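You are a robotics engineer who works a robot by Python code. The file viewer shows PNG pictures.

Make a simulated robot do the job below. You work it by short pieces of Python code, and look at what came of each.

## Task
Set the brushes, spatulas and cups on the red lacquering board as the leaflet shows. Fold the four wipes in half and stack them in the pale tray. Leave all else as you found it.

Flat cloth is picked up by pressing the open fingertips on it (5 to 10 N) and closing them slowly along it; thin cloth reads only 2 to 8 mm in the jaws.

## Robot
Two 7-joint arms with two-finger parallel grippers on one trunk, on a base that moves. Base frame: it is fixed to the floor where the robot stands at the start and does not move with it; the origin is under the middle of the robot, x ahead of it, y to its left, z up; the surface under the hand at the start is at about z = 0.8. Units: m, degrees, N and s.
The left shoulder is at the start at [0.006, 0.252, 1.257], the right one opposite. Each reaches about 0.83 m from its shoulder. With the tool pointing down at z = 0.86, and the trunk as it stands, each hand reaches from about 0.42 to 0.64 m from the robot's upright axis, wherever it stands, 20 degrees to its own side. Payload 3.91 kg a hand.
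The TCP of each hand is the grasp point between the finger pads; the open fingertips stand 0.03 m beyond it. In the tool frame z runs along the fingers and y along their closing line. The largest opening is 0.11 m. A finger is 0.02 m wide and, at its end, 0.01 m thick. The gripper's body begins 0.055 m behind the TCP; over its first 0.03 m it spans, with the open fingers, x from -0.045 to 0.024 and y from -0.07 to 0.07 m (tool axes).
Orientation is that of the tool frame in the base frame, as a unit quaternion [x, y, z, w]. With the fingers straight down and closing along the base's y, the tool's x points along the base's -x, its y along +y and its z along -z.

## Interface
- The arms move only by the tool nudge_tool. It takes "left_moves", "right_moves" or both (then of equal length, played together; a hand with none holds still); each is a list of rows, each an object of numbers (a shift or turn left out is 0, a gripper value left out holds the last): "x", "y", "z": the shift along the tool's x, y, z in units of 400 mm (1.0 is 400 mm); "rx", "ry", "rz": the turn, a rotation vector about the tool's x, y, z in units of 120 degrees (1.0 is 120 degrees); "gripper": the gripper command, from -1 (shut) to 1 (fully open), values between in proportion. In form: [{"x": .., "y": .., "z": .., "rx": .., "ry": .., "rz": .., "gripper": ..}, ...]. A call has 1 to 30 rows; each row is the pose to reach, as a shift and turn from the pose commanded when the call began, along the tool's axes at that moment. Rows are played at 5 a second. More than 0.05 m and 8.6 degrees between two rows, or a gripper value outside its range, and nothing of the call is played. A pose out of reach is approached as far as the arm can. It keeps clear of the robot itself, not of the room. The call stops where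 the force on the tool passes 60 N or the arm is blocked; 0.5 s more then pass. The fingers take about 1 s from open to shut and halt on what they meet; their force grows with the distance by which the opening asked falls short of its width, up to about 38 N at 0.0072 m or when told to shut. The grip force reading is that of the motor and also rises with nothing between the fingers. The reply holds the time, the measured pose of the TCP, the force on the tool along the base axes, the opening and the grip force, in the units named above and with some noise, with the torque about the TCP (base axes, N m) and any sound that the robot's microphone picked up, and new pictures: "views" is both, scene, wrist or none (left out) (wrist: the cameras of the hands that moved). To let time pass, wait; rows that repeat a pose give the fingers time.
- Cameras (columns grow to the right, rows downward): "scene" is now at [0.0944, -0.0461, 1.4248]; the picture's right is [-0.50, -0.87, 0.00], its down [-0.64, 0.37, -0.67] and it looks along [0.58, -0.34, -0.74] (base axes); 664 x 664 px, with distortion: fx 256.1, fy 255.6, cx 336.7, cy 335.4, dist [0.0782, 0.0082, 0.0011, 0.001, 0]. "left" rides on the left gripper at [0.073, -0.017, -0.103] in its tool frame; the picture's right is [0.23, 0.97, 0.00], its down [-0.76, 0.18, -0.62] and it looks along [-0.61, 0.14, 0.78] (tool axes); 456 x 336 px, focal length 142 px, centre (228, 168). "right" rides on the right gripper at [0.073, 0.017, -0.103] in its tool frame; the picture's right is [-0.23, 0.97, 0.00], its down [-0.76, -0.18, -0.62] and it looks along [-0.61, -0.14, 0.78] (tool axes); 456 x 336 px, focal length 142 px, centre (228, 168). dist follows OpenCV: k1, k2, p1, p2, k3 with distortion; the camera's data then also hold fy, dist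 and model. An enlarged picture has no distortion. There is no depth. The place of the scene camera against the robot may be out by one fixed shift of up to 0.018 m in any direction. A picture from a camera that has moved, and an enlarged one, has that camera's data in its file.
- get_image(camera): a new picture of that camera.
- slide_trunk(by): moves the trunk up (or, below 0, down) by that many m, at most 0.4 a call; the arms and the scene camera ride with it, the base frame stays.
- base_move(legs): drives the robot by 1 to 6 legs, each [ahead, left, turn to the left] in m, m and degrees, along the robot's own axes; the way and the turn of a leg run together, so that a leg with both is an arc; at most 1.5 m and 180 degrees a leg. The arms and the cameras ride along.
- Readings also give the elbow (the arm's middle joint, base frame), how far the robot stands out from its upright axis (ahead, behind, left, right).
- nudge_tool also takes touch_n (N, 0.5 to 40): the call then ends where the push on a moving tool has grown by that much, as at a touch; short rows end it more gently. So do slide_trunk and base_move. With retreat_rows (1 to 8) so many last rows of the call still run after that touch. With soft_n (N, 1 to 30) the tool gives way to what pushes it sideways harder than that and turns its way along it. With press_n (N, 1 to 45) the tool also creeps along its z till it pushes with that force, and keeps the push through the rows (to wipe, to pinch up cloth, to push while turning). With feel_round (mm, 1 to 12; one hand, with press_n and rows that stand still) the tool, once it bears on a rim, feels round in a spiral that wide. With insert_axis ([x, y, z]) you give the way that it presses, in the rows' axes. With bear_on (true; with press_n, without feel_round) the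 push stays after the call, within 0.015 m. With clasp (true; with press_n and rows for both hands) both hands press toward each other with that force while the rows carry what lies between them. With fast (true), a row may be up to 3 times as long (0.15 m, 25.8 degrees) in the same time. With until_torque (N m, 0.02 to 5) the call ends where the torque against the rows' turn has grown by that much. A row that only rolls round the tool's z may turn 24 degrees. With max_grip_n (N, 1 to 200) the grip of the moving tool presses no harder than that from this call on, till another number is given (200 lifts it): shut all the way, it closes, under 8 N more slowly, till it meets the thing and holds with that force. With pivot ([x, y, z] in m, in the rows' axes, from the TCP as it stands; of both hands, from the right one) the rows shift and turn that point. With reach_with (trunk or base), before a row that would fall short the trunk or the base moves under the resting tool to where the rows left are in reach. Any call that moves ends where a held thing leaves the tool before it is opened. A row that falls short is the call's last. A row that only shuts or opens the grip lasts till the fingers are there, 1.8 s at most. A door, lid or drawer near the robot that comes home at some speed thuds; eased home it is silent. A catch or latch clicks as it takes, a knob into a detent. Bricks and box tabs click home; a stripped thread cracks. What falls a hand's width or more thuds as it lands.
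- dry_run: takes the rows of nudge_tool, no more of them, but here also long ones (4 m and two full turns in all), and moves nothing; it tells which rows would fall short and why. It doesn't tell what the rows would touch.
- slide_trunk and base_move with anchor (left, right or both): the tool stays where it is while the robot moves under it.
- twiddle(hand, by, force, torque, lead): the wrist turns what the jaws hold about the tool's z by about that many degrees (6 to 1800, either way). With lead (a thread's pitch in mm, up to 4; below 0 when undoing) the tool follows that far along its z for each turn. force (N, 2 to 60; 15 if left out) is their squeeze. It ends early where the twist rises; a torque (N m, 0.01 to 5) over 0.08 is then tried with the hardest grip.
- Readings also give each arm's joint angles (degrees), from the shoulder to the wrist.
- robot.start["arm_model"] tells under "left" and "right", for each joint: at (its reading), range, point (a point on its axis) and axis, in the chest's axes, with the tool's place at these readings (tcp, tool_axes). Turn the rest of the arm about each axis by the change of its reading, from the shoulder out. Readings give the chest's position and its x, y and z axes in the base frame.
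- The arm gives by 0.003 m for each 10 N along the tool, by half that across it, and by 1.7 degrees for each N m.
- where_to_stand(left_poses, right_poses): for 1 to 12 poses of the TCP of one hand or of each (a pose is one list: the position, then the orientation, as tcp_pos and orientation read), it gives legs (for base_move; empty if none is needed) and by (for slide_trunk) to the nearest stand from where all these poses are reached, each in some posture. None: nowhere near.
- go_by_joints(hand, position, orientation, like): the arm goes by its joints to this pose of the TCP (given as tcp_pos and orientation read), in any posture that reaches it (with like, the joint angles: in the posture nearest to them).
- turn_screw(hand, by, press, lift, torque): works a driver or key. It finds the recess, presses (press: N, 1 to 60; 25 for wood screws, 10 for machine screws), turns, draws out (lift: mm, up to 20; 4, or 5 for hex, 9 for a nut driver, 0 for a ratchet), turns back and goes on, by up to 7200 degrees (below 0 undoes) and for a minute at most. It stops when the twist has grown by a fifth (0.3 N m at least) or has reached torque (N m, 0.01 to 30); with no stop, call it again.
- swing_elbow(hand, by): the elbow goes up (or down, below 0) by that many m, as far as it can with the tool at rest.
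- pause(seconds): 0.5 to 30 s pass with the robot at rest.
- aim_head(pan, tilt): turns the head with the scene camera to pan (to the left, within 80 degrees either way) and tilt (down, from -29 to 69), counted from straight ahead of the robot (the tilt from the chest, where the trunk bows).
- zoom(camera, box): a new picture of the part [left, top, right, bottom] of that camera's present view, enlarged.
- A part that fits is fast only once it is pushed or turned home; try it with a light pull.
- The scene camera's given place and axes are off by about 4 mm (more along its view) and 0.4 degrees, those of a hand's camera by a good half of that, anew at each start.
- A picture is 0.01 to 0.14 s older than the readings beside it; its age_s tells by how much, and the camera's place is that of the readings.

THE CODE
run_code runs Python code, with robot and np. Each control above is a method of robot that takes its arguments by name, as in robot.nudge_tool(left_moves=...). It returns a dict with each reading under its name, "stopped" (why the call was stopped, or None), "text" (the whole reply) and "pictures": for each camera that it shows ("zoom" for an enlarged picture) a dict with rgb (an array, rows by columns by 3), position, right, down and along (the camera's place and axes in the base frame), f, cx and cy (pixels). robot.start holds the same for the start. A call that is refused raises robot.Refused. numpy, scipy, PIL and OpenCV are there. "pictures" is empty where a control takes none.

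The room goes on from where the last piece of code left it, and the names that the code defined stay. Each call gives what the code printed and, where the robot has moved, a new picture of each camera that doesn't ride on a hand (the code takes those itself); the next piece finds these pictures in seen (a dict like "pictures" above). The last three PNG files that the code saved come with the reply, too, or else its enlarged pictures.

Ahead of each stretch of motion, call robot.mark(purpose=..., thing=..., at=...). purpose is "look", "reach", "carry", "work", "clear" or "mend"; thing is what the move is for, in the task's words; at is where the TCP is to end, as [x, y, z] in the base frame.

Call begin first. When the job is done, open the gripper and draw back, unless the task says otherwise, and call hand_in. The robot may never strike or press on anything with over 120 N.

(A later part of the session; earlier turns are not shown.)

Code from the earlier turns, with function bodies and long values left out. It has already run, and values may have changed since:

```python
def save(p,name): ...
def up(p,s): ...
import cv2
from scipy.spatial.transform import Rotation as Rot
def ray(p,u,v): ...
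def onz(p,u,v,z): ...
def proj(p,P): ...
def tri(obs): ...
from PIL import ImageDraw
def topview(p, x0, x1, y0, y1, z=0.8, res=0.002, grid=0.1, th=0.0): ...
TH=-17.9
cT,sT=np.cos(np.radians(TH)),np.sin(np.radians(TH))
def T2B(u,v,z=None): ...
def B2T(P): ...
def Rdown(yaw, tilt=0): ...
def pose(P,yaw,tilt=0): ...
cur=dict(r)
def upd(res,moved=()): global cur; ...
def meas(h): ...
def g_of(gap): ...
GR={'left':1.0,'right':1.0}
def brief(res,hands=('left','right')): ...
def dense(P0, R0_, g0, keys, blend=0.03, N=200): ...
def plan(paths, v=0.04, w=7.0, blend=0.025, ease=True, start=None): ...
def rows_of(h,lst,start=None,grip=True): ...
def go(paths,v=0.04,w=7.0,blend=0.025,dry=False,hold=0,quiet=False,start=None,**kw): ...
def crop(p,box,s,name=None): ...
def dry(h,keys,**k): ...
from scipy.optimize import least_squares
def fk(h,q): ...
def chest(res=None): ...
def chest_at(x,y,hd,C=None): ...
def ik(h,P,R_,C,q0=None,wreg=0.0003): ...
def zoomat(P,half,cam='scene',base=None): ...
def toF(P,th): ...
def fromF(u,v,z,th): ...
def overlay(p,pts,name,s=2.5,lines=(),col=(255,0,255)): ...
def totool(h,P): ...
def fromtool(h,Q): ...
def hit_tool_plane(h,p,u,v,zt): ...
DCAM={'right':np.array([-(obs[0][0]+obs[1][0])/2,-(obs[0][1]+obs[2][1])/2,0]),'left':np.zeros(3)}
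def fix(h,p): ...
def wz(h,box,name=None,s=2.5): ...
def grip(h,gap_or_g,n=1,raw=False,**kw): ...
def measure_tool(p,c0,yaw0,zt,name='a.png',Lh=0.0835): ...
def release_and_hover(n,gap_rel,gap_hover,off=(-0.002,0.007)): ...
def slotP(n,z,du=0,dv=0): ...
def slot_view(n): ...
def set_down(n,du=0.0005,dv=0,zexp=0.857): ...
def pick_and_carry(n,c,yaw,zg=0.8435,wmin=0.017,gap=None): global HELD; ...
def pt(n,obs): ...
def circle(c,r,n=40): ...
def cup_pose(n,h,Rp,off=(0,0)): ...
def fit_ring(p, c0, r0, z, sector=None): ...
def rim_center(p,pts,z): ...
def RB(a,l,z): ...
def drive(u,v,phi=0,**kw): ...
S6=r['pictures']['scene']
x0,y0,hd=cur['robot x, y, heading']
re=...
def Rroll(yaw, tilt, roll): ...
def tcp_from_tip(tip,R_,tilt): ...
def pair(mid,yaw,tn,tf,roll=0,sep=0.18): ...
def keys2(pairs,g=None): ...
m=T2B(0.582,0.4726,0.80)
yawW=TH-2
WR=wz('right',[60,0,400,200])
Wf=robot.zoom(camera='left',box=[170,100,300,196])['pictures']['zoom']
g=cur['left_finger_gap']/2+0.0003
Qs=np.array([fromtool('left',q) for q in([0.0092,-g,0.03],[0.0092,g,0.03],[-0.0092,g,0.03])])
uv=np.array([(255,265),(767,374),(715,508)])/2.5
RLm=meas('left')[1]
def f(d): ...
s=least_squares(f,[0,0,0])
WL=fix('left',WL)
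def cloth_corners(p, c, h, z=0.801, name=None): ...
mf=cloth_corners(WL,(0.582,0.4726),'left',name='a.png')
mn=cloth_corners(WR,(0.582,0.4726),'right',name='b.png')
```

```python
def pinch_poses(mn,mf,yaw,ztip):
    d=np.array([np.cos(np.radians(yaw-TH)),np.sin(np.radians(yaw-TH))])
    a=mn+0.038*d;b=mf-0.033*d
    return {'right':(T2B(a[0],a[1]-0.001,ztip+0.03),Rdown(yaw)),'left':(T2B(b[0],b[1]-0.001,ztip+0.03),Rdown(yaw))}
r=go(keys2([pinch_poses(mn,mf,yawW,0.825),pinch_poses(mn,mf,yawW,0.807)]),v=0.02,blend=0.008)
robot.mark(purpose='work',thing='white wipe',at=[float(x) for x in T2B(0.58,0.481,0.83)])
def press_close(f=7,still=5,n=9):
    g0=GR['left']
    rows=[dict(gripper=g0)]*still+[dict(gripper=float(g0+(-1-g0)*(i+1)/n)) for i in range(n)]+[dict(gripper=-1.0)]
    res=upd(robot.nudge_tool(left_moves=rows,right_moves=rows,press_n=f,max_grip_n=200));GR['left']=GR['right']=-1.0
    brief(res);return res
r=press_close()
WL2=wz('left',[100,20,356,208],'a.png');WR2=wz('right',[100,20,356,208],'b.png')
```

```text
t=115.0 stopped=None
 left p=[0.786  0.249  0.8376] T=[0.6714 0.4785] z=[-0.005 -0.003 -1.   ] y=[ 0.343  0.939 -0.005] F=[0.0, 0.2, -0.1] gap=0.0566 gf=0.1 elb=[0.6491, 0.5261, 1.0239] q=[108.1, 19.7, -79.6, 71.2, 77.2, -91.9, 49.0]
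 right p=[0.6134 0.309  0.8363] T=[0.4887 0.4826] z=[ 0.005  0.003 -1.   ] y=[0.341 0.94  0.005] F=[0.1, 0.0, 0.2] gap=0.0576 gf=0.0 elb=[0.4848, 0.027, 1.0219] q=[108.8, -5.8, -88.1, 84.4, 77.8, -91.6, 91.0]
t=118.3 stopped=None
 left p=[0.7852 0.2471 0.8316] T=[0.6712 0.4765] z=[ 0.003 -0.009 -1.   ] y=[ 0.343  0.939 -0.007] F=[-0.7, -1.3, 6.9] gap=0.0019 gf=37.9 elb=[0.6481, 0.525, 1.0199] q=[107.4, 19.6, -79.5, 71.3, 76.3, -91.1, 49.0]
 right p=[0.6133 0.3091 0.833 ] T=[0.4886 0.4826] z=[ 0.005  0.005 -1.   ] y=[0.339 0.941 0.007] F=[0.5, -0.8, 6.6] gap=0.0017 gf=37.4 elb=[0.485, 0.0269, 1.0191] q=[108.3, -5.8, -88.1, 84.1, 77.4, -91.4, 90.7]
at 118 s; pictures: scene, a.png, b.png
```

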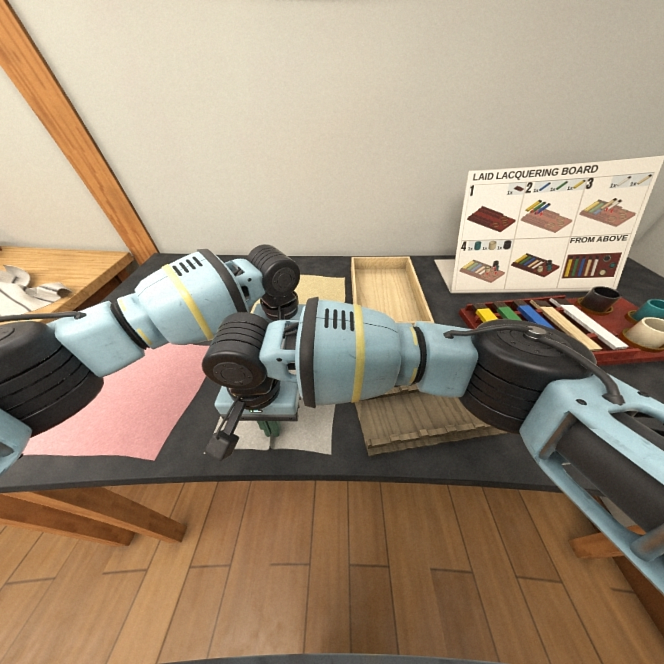

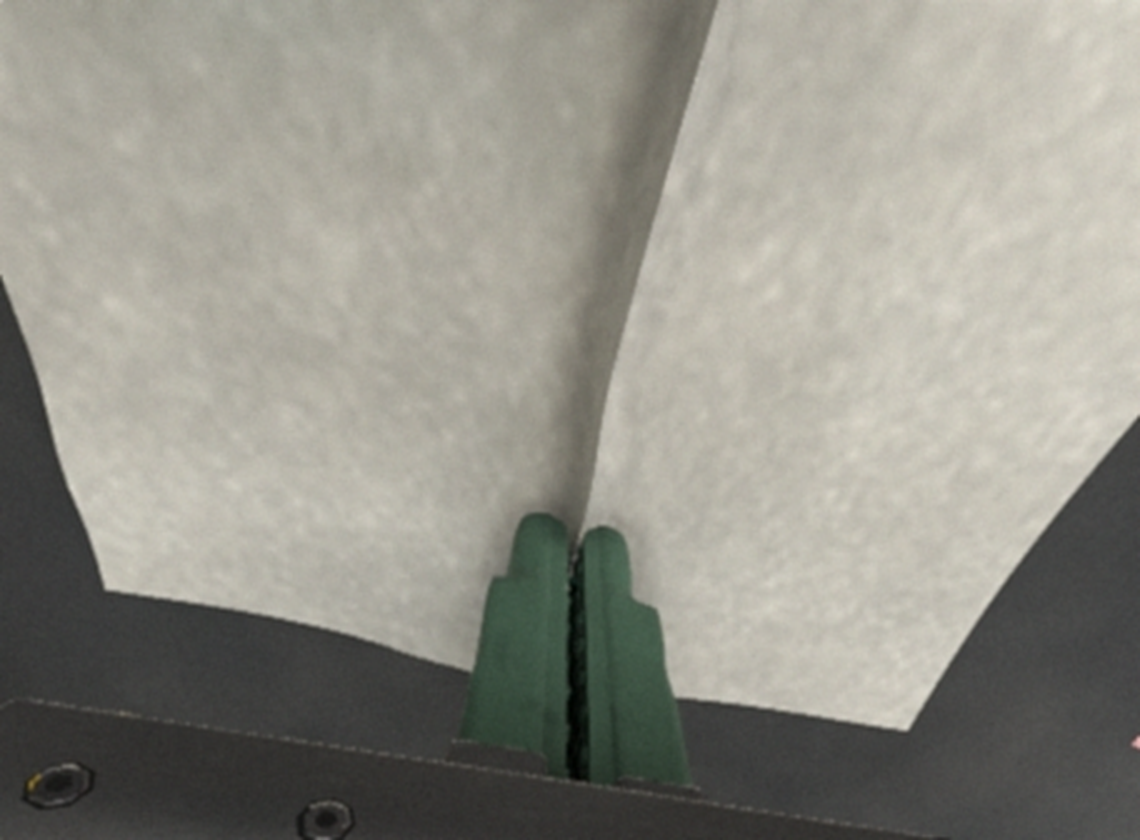

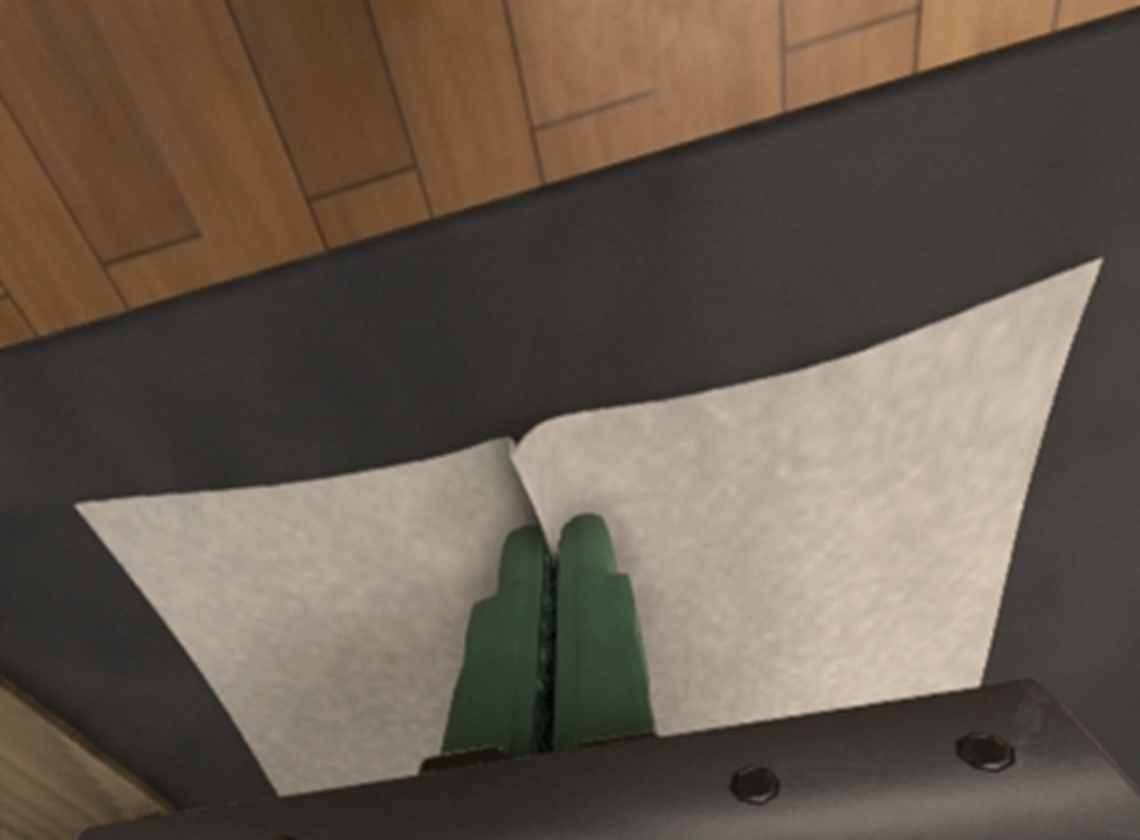

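```python
for h,p,pts in(('left',WL2,((105,589),(908,730))),('right',WR2,((76,504),(1102,259)))):
    print(h,[totool(h,onz(p,u/2.5,v/2.5,0.801)) for u,v in pts])
def shift_both(ds,**kw):
    st={h:meas(h) for h in('left','right')}
    return go({h:[(st[h][0]+np.array([cT*d[0]-sT*d[1],sT*d[0]+cT*d[1],d[2]]),None) for d in ds] for h in st},**kw)
res=shift_both([(0,0,0.17)],v=0.02,blend=0.015,dry=True)
robot.mark(purpose='work',thing='white wipe',at=[float(x) for x in T2B(0.58,0.481,1.0)])
if 'every row' in res['text']:
    r=shift_both([(0,0,0.17)],v=0.02,blend=0.015)
    WL3=wz('left',[100,20,356,208],'a.png');WR3=wz('right',[100,20,356,208],'b.png')
    p=zoomat(T2B(0.55,0.48,0.9),80);save(p,'c.png')
```

```text
left [array([-0.0331, -0.1021,  0.0315]), array([-0.0307,  0.1042,  0.03  ])]
right [array([ 0.0375, -0.1042,  0.0312]), array([0.0358, 0.1087, 0.0326])]
rows 12 every row is in reach
t=121.2 stopped=None
 left p=[0.7864 0.2478 0.9976] T=[0.6722 0.4775] z=[-0.001 -0.008 -1.   ] y=[ 0.343  0.939 -0.008] F=[-0.1, 0.0, -0.2] gap=0.0019 gf=38.1 elb=[0.6542, 0.5181, 1.1131] q=[123.9, 18.6, -77.0, 69.3, 88.1, -103.9, 49.5]
 right p=[0.6138 0.309  0.9999] T=[0.4891 0.4827] z=[ 0.001  0.006 -1.   ] y=[0.339 0.941 0.006] F=[0.2, 0.1, 0.1] gap=0.0017 gf=37.5 elb=[0.4891, 0.031, 1.135] q=[128.1, -6.7, -80.4, 82.3, 96.2, -99.3, 91.2]
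at 121 s; pictures: scene, a.png, b.png, c.png
```

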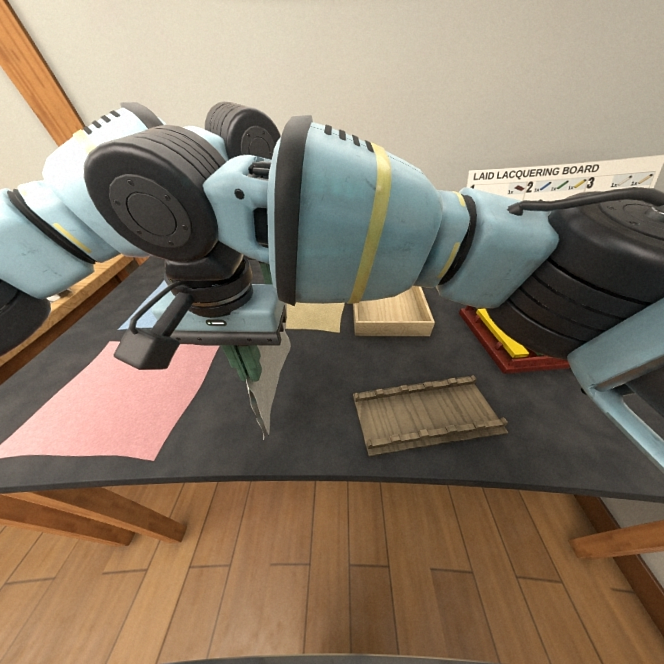

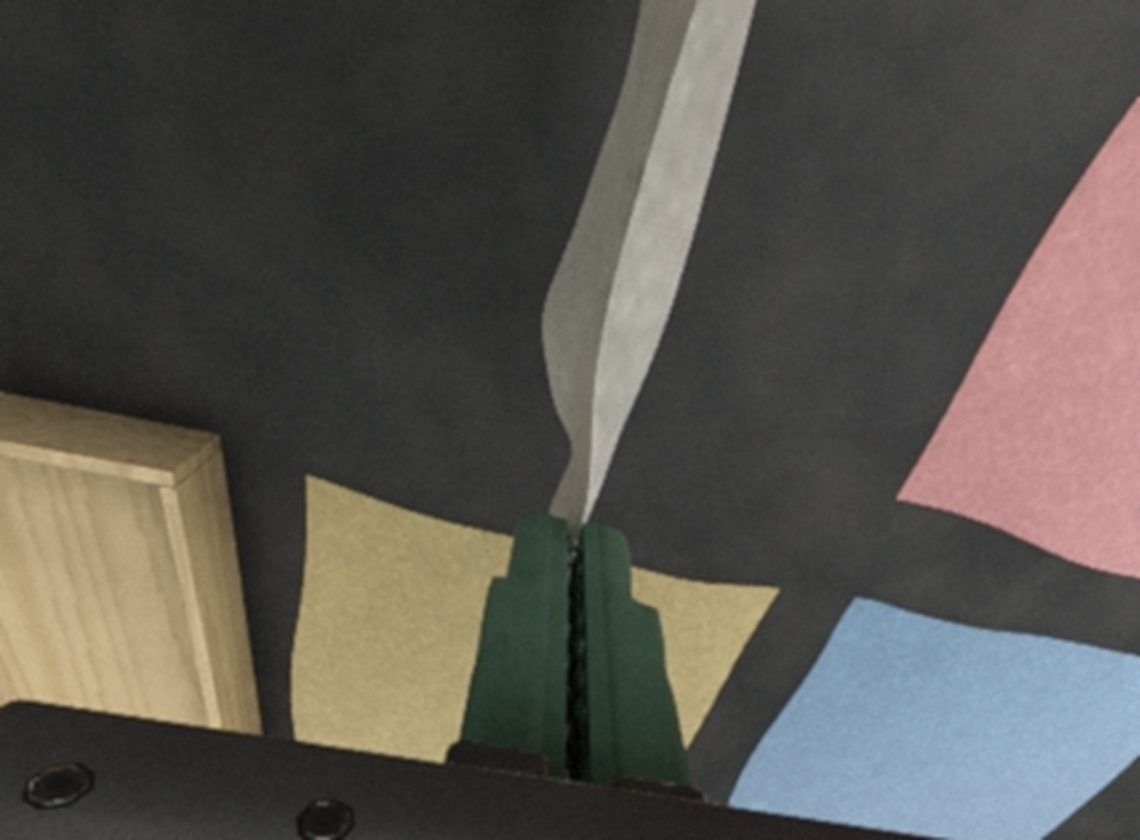

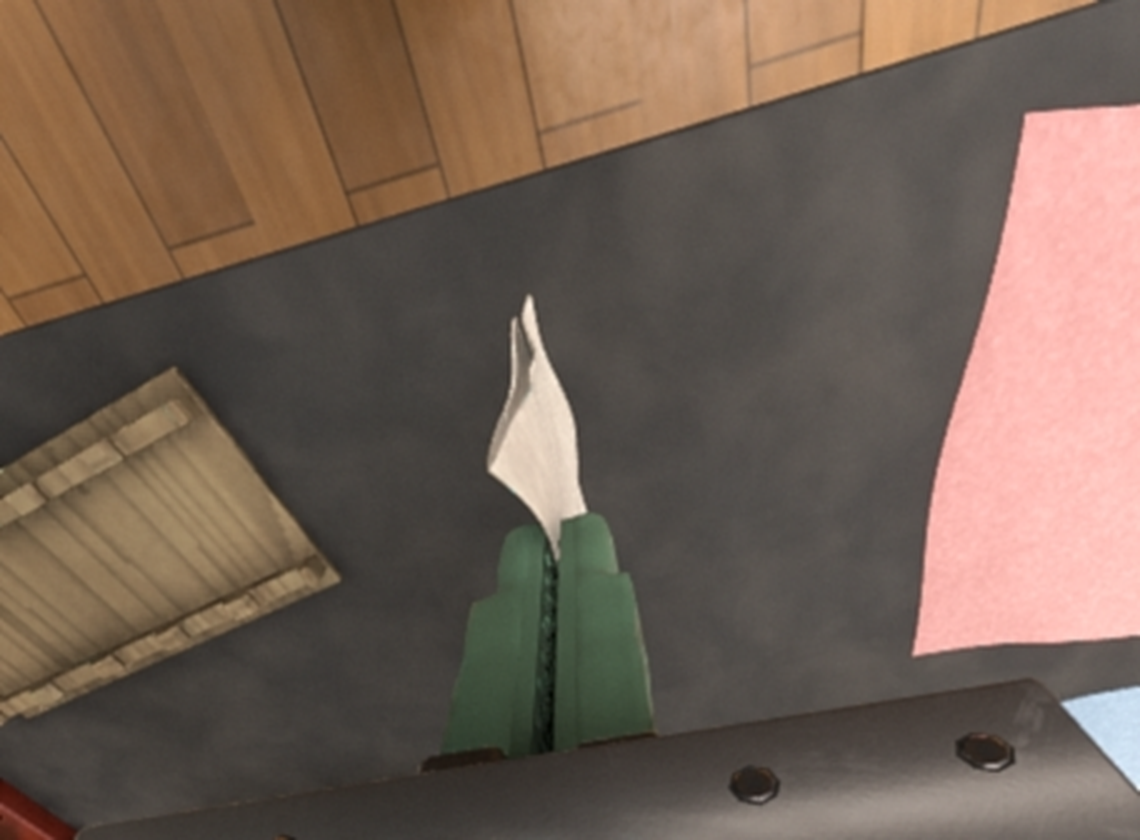

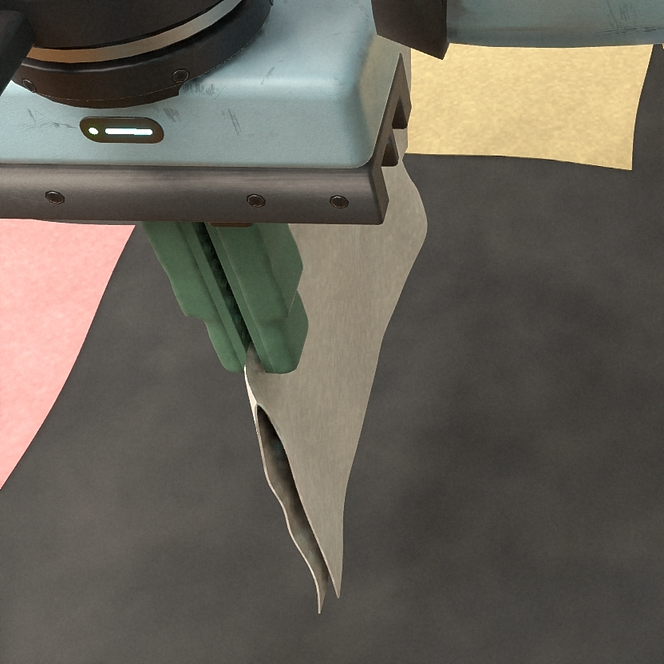

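```python
SEP=np.linalg.norm(meas('left')[0][:2]-meas('right')[0][:2]);print(SEP)
x0,y0,hd=cur['robot x, y, heading'];ch,sh=np.cos(np.radians(hd)),np.sin(np.radians(hd))
def relpair(du,dv,z,phi,roll=0,tn=0,tf=0):
    a=np.radians(-phi);ah=np.cos(a)*du-np.sin(a)*dv;le=np.sin(a)*du+np.cos(a)*dv
    return pair(RB(ah,le,z),hd-phi-1.2,tn,tf,roll,SEP)
def fails(pairs):
    pl=plan(keys2(pairs),v=0.045,blend=0);n=len(pl['left'])
    idx=np.linspace(0,n-1,min(n,30)).round().astype(int)
    t=robot.dry_run(**{h+'_moves':rows_of(h,[pl[h][i] for i in idx],grip=False) for h in pl})['text']
    return '' if 'every row' in t else ' / '.join(l[0]+':'+re.search(r'\(row \d+: ([^;]*; short by [\d.]+)',l).group(1) for l in t.split('\n') if '(row' in l)
for phi in(0,-15):
  for du in(0.575,):
    for dv in np.arange(-0.2,0.25,0.04):
        print(phi,du,'%.2f'%dv,'| hi:',fails([relpair(du,dv,0.97,phi),relpair(du,dv,0.92,phi)]),'| lo:',fails([relpair(du,dv,0.82,phi)]))
```

```text
0.18312891634037481
0 0.575 -0.20 | hi: l:the arm would meet the robot's body; short by 0.021 | lo: l:the arm would meet the robot's body; short by 0.047
0 0.575 -0.16 | hi: l:the arm would meet the robot's body; short by 0.025 | lo: l:the arm would meet the robot's body; short by 0.007
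0 0.575 -0.12 | hi: l:the arm would meet the robot's body; short by 0.032 | lo: l:the arm would meet the robot's body; short by 0.027
0 0.575 -0.08 | hi: l:the arm would meet the robot's body; short by 0.04 | lo: l:the arm would meet the robot's body; short by 0.032
0 0.575 -0.04 | hi: l:the arm would meet the robot's body; short by 0.007 | lo: l:the arm would meet the robot's body; short by 0.041
0 0.575 0.00 | hi: l:the arm is stretched; short by 0.017 | lo: l:the arm would meet the other arm; short by 0.011
0 0.575 0.04 | hi:  | lo: 
0 0.575 0.08 | hi:  | lo: 
0 0.575 0.12 | hi:  | lo: 
0 0.575 0.16 | hi: r:the arm would meet the robot's body; short by 0.026 | lo: 
0 0.575 0.20 | hi: r:the arm would meet the robot's body; short by 0.038 | lo: r:the arm would meet the robot's body; short by 0.041
0 0.575 0.24 | hi: r:the arm would meet the robot's body; short by 0.012 | lo: r:the arm would meet the robot's body; short by 0.013
-15 0.575 -0.20 | hi: l:the arm is stretched; short by 0.03 | lo: l:the arm would meet the robot's body; short by 0.026
-15 0.575 -0.16 | hi: l:the arm is stretched; short by 0.027 | lo: l:the arm is stretched; short by 0.024
-15 0.575 -0.12 | hi:  | lo: 
-15 0.575 -0.08 | hi:  | lo: 
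-15 0.575 -0.04 | hi:  | lo: 
-15 0.575 0.00 | hi:  | lo: 
-15 0.575 0.04 | hi: r:the arm would meet the robot's body; short by 0.005 | lo: 
-15 0.575 0.08 | hi: r:the arm would meet the robot's body; short by 0.026 | lo: r:the arm would meet the robot's body; short by 0.007
-15 0.575 0.12 | hi: r:the arm would meet the robot's body; short by 0.031 | lo: r:the arm would meet the robot's body; short by 0.008
-15 0.575 0.16 | hi: r:the arm would meet the robot's body; short by 0.034 | lo: r:the arm would meet the robot's body; short by 0.017
-15 0.575 0.20 | hi: r:the arm would meet the robot's body; short by 0.035 | lo: r:the arm would meet the robot's body; short by 0.021
-15 0.575 0.24 | hi: r:the arm would meet the robot's body; short by 0.035 | lo: r:the arm would meet the robot's body; short by 0.034
at 121 s; pictures: scene
```

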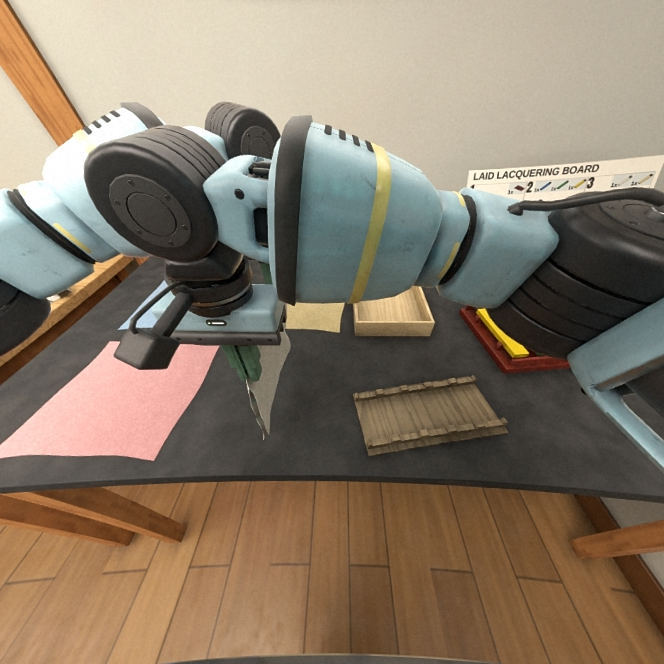

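```python
for phi in(-10,-18):
  for sgn in(1,-1):
    for r0,r1 in((0,0),(10,20),(20,20)):
        okl=[]
        for dvc in np.arange(-0.24,0.2,0.02):
            ps=[relpair(0.575,dvc-sgn*0.075,0.97,phi,sgn*r0),relpair(0.575,dvc-sgn*0.07,0.92,phi,sgn*r0),relpair(0.575,dvc+sgn*0.05,0.822,phi,sgn*r1),relpair(0.575,dvc+sgn*0.06,0.88,phi,sgn*r1)]
            if not fails(ps): okl.append(round(dvc,2))
        print(phi,sgn,r0,r1,[float(x) for x in okl])
```

```text
-10 1 0 0 [-0.0, 0.02]
-10 1 10 20 []
-10 1 20 20 [-0.08, -0.06]
-10 -1 0 0 [-0.02]
-10 -1 10 20 []
-10 -1 20 20 [0.04, 0.06]
-18 1 0 0 [-0.08, -0.06]
-18 1 10 20 []
-18 1 20 20 [-0.14, -0.12]
-18 -1 0 0 [-0.1, -0.08]
-18 -1 10 20 []
-18 -1 20 20 [-0.02, -0.0]
at 121 s; pictures: scene
```

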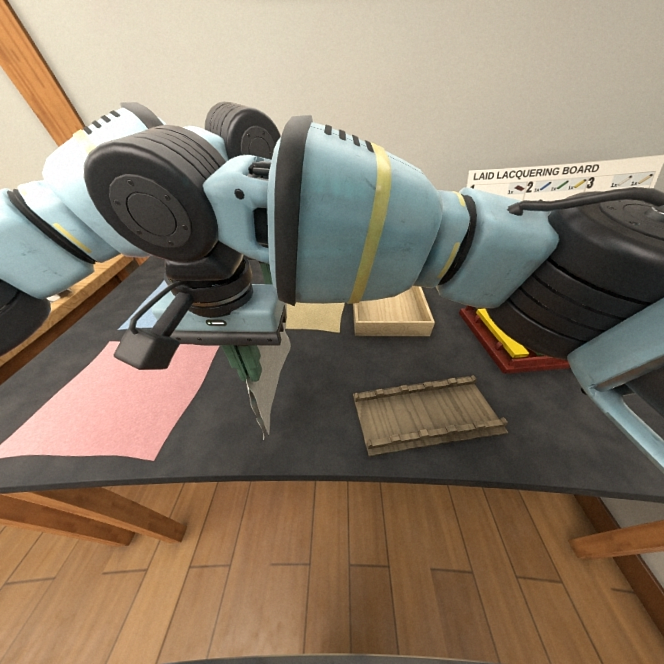

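```python
for z in(0.8,0.6,0.4,0.0): print(z,B2T(onz(S6,330,652,z))[0]-0.06,end=' | ')
print()
robot.mark(purpose='carry',thing='white wipe',at=[float(x) for x in T2B(0.886,0.175,0.85)])
r=drive(0.32,0.17,-10)
WL4=wz('left',[60,0,400,200]);WR4=wz('right',[60,0,400,200])
topview(WL4,0.70,1.08,0.08,0.38,z=0.845,res=0.0004,grid=0.02,th=TH).save('a.png')
topview(WR4,0.60,0.98,0.08,0.38,z=0.845,res=0.0004,grid=0.02,th=TH).save('b.png')
```

```text
0.8 0.20468171485610326 | 0.6 0.19405932082235394 | 0.4 0.18343692678860468 | 0.0 0.16219213872110605 | 
t=123.5 stopped=None
 left p=[ 0.9515 -0.1267  0.9963] T=[0.9444 0.1719] z=[-0.003  0.005 -1.   ] y=[0.49  0.872 0.003] F=[0.2, -0.6, -0.4] gap=0.0019 gf=37.9 elb=[0.863, 0.1621, 1.1131] q=[124.0, 18.3, -77.1, 68.8, 88.1, -104.2, 49.4]
 right p=[ 0.7918 -0.0383  0.9987] T=[0.7652 0.2069] z=[ 0.002  0.008 -1.   ] y=[0.488 0.873 0.008] F=[0.4, -0.2, 0.1] gap=0.0017 gf=37.3 elb=[0.6221, -0.2902, 1.135] q=[128.1, -6.7, -80.3, 82.2, 96.2, -99.2, 91.1]
leg [ 0.278 -0.174 -9.1  ] base T [0.3213 0.1654] phi -10.3 [0.66, 0.3, 0.4, 0.32]
at 124 s; pictures: scene, a.png, b.png
```

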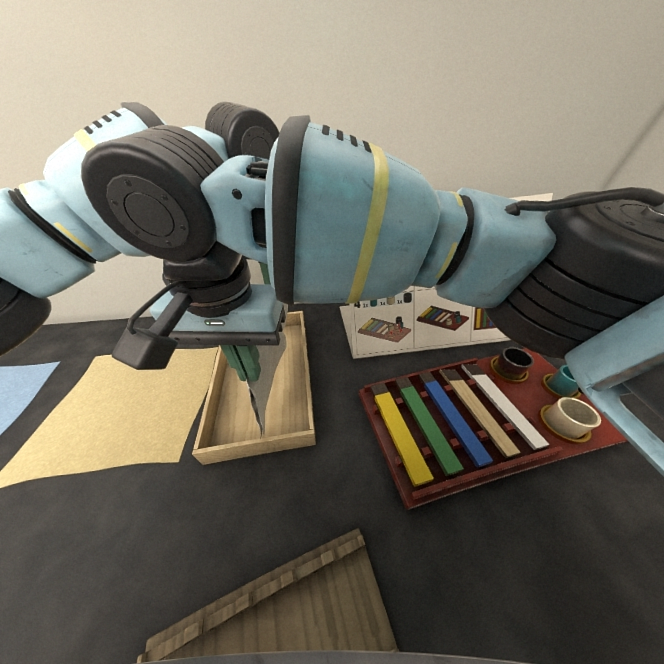

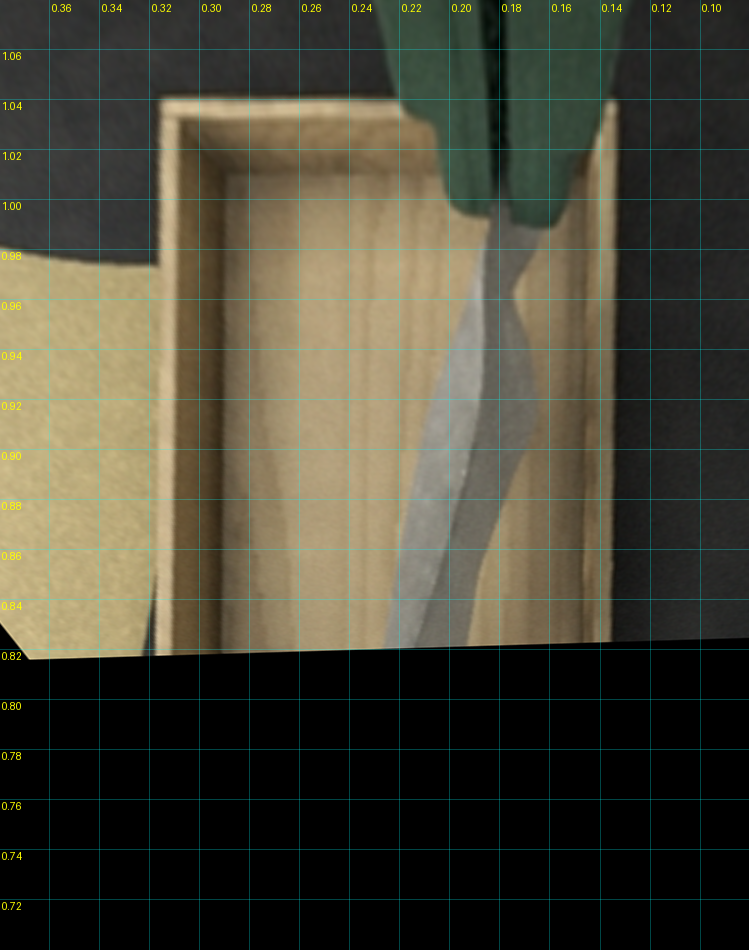

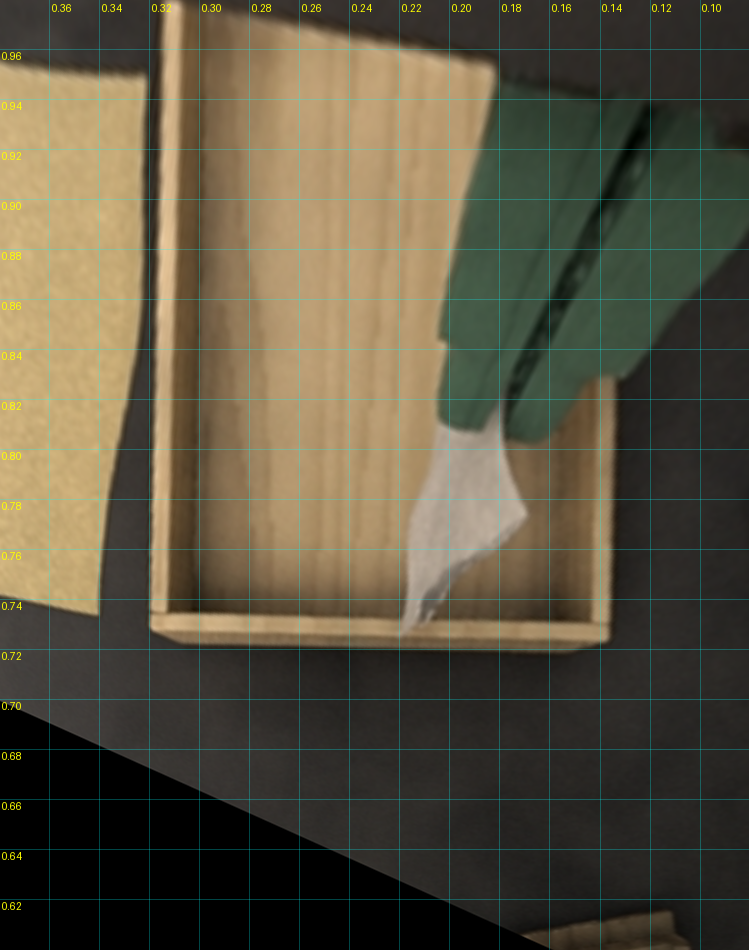

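```python
TRAY={'right':np.array([0.7945,0.2275]),'left':np.array([0.9772,0.2253])};yawT=TH-0.7
def lay(dv,z,roll=-20,du=0):
    R_=Rroll(yawT,0,roll)
    return {h:(T2B(TRAY[h][0]+du,TRAY[h][1]+dv,z)-R_.apply([0,0,0.03]),R_) for h in TRAY}
ZF=0.807
def stroke(zf): return [lay(0.073,zf+0.125),lay(0.063,zf+0.104),lay(0.039,zf+0.090),lay(-0.003,zf+0.05),lay(-0.043,zf+0.013)]
st=stroke(ZF)
res=go(keys2([lay(0.07,0.96)]+st+[lay(-0.06,0.87)]),v=0.03,blend=0.005,dry=True)
if 'every row' in res['text']:
    r=go(keys2([lay(0.07,0.96)]+st[:1]),v=[0.025,0.015],w=5,blend=0.012)
    WL4=wz('left',[100,20,356,208],'a.png');WR4=wz('right',[100,20,356,208],'b.png')
    p=zoomat(T2B(0.85,0.25,0.86),80);save(p,'c.png')
```

```text
rows 13 every row is in reach
t=127.8 stopped=None
 left p=[ 1.0176 -0.0235  0.961 ] T=[0.9756 0.2904] z=[ 0.108  0.316 -0.943] y=[0.304 0.892 0.334] F=[-0.1, 0.3, 0.6] gap=0.0019 gf=37.8 elb=[0.866, 0.1961, 1.1472] q=[132.9, 23.8, -102.7, 67.5, 90.9, -102.5, 50.4]
 right p=[0.8441 0.0343 0.9611] T=[0.7927 0.2921] z=[ 0.115  0.32  -0.94 ] y=[0.3   0.891 0.34 ] F=[0.5, -0.1, 0.5] gap=0.0017 gf=37.3 elb=[0.6321, -0.2629, 1.0831] q=[118.9, -11.9, -78.1, 73.6, 89.4, -81.9, 75.5]
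at 129 s; pictures: scene, a.png, b.png, c.png
```

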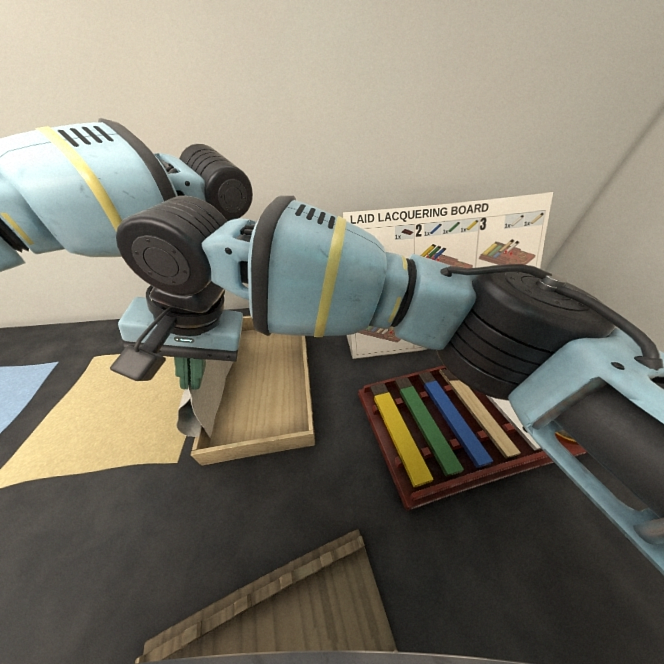

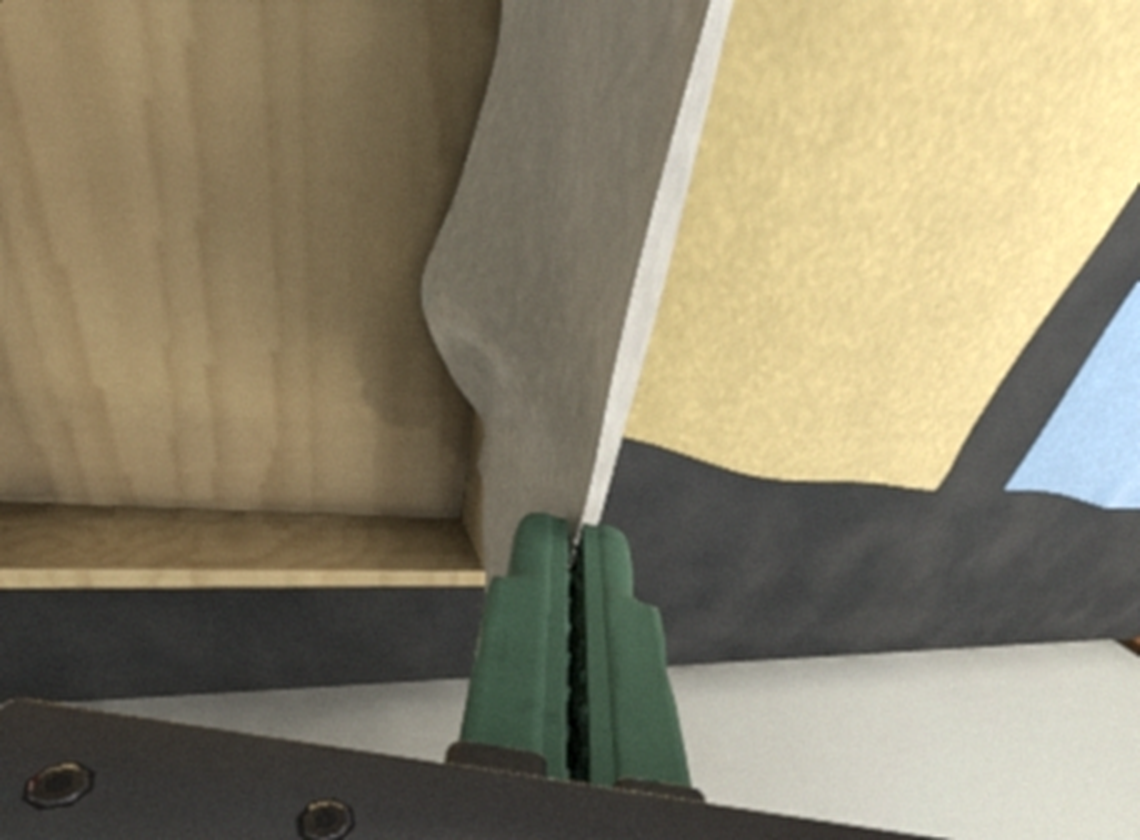

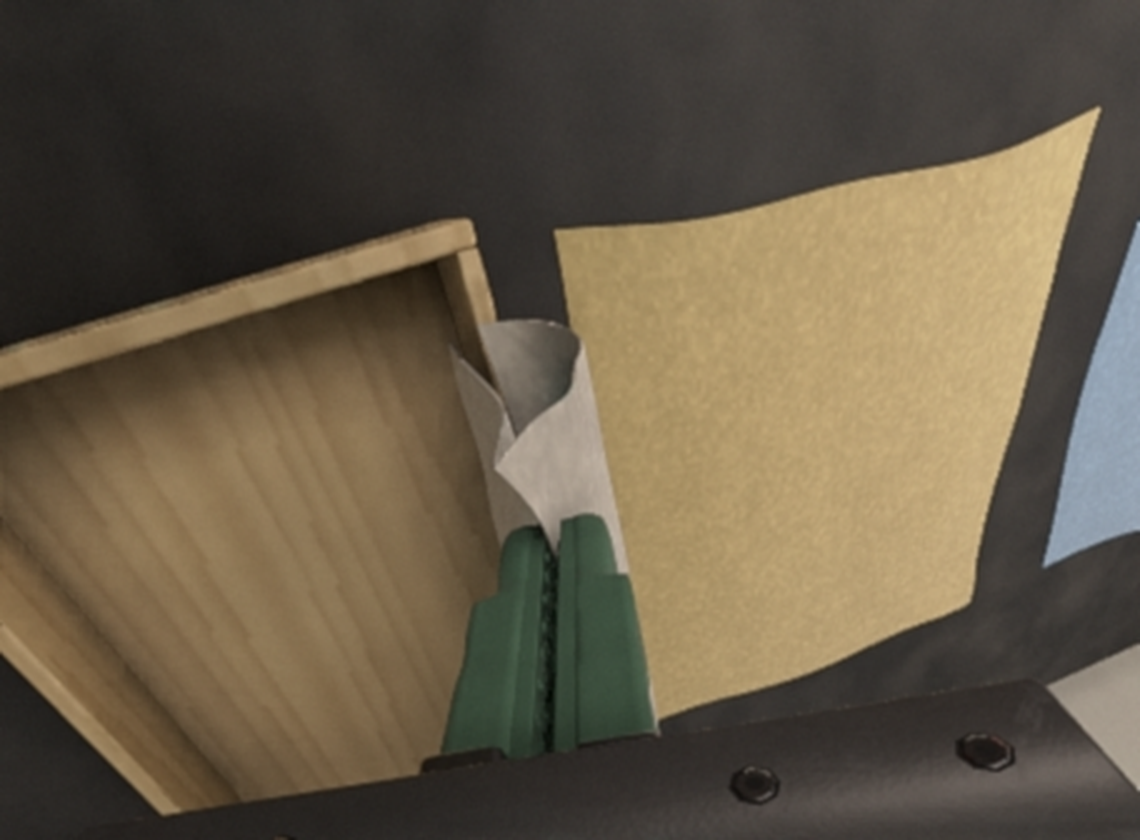

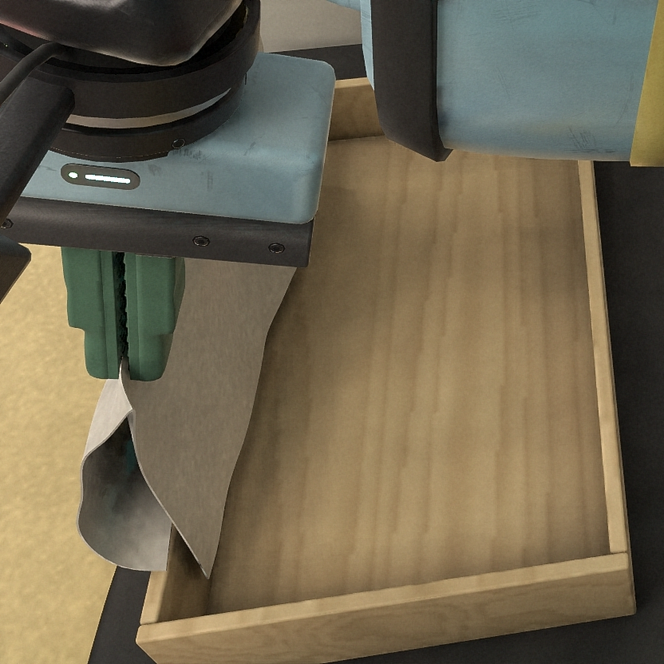

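```python
robot.mark(purpose='mend',thing='white wipe',at=[float(x) for x in T2B(0.886,0.275,0.96)])
r=go(keys2([lay(0.062,0.964),lay(0.052,0.964),lay(0.054,ZF+0.118)]),v=[0.015,0.006,0.012],w=5,blend=0.005)
WL4=wz('left',[100,20,356,208],'a.png');WR4=wz('right',[100,20,356,208],'b.png')
p=zoomat(T2B(0.85,0.25,0.86),80);save(p,'c.png')
```

```text
t=130.9 stopped=None
 left p=[ 1.0123 -0.0453  0.9533] T=[0.9772 0.268 ] z=[ 0.111  0.331 -0.937] y=[0.293 0.89  0.349] F=[-0.4, 0.3, 0.5] gap=0.0019 gf=37.7 elb=[0.8622, 0.172, 1.144] q=[132.1, 19.7, -103.5, 64.0, 91.1, -102.3, 51.4]
 right p=[0.839  0.0142 0.953 ] T=[0.794  0.2714] z=[ 0.104  0.324 -0.94 ] y=[0.297 0.892 0.341] F=[0.6, -0.2, 0.2] gap=0.0017 gf=37.0 elb=[0.627, -0.2831, 1.077] q=[117.9, -8.3, -78.7, 76.9, 90.0, -81.6, 74.8]
at 132 s; pictures: scene, a.png, b.png, c.png
```

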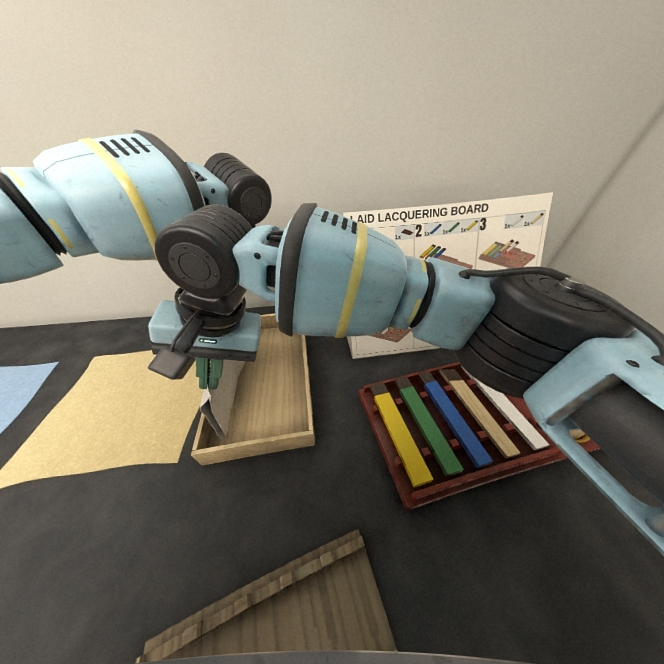

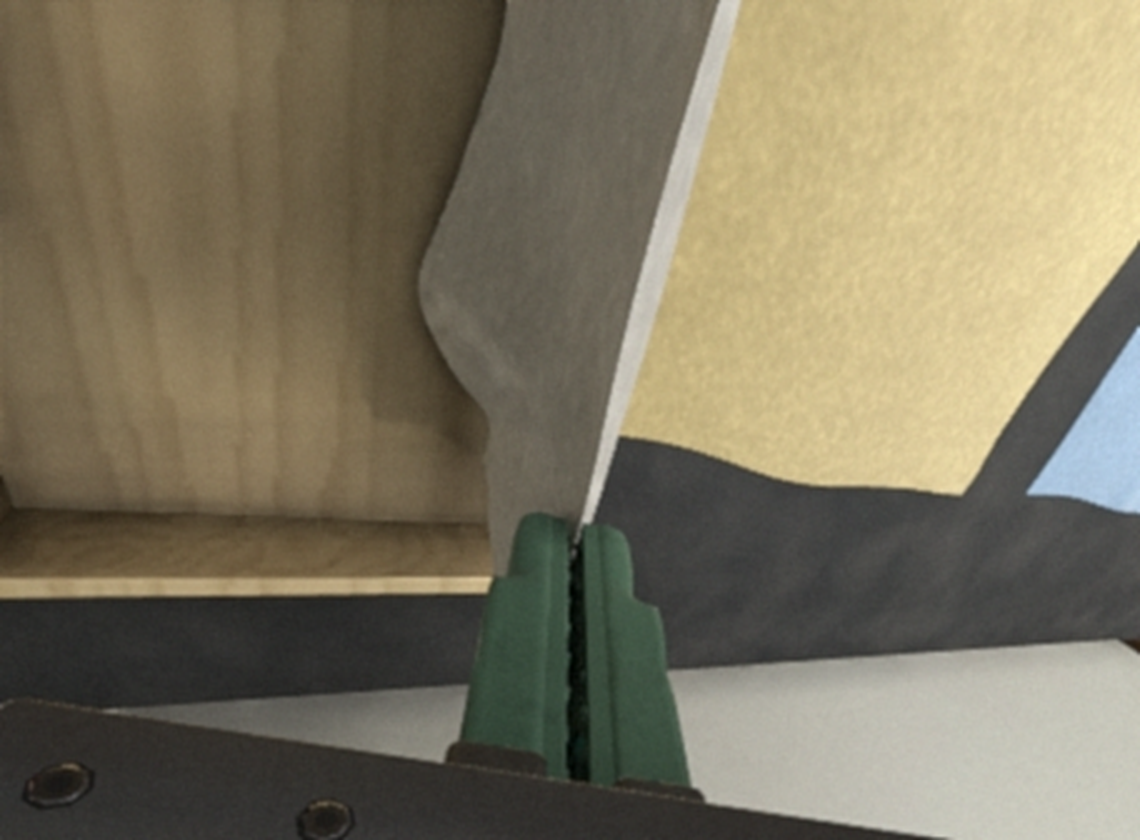

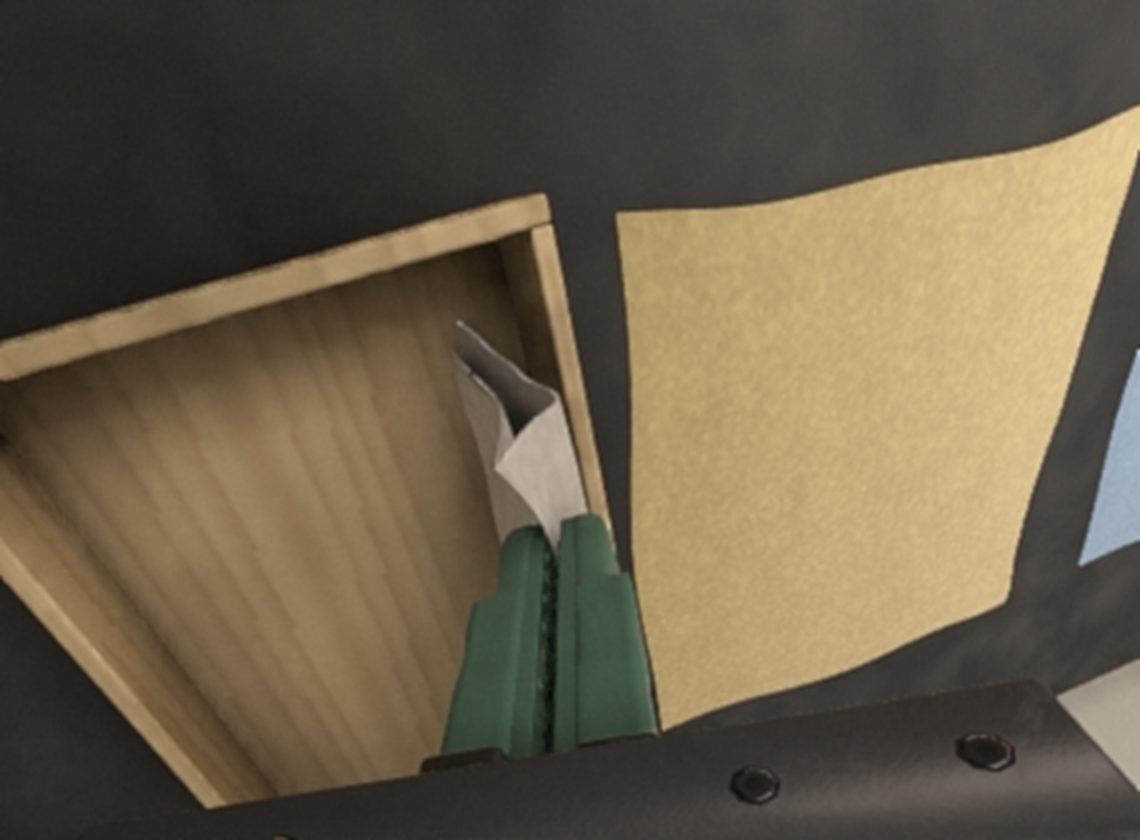

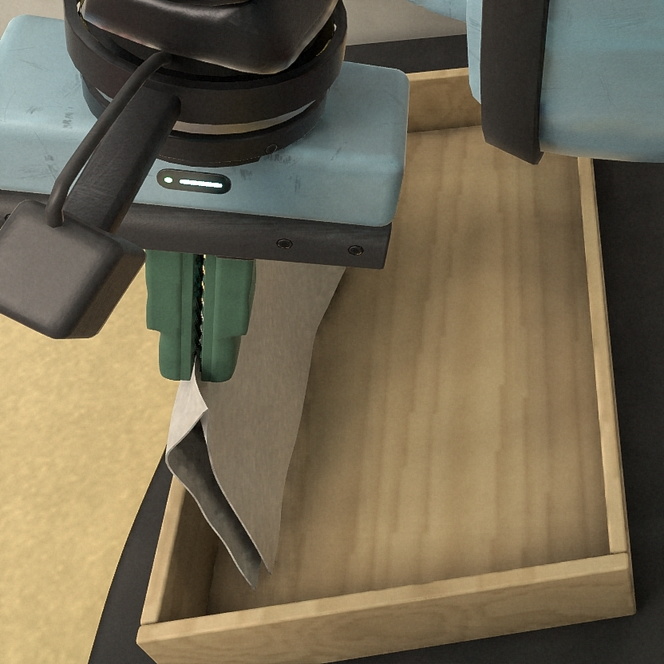

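```python
for a,b in(((460,322),(252,588)),((457,352),(268,575)),((556,392),(167,452)),((497,468),(208,408)),((543,194),(137,628))):
    X,e=tri([(WR4,a[0]/2.5,a[1]/2.5),(p,*b)]);print(B2T(X),e)
print(B2T(fromtool('right',[0,0,0.03])))
print([B2T(onz(WR4,460/2.5,322/2.5,z)) for z in(0.81,0.82,0.83)])
```

```text
[0.7587 0.2866 0.8163] [0.00531187189734625, 0.005311871897346213]
[0.7691 0.2846 0.8044] [0.004957315426259332, 0.004957315426259292]
[0.7636 0.2865 0.9146] [0.0057699501519901325, 0.005769950151990215]
[0.7725 0.2697 0.9227] [0.004383125064314644, 0.004383125064314634]
[0.7298 0.3094 0.8615] [0.005663450200645703, 0.0056634502006456845]
[0.794  0.2816 0.9248]
[array([0.757 , 0.2923, 0.81  ]), array([0.7556, 0.2907, 0.82  ]), array([0.7542, 0.2892, 0.83  ])]
at 132 s; pictures: none, as the robot has not moved
```

```python
robot.mark(purpose='carry',thing='white wipe',at=[float(x) for x in T2B(0.886,0.17,0.85)])
r=go(keys2([lay(0.046,ZF+0.106),lay(0.022,ZF+0.094),lay(-0.005,ZF+0.066)]),v=0.012,w=5,blend=0.004)
WL4=wz('left',[100,20,356,208],'a.png');WR4=wz('right',[100,20,356,208],'b.png')
p=zoomat(T2B(0.85,0.23,0.84),80);save(p,'c.png')
```

```text
t=133.6 stopped=None
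 left p=[ 0.9939 -0.0996  0.9008] T=[0.9764 0.2107] z=[ 0.111  0.323 -0.94 ] y=[0.303 0.89  0.341] F=[0.1, 0.5, 0.6] gap=0.0019 gf=38.2 elb=[0.8498, 0.12, 1.1101] q=[125.8, 10.8, -102.8, 55.8, 88.9, -99.1, 52.8]
 right p=[ 0.8214 -0.0421  0.901 ] T=[0.7946 0.2124] z=[ 0.11   0.327 -0.939] y=[0.301 0.889 0.345] F=[0.0, 0.2, 0.2] gap=0.0017 gf=37.7 elb=[0.6029, -0.3389, 1.041] q=[111.9, 2.2, -81.0, 87.1, 86.3, -78.7, 74.0]
at 134 s; pictures: scene, a.png, b.png, c.png
```

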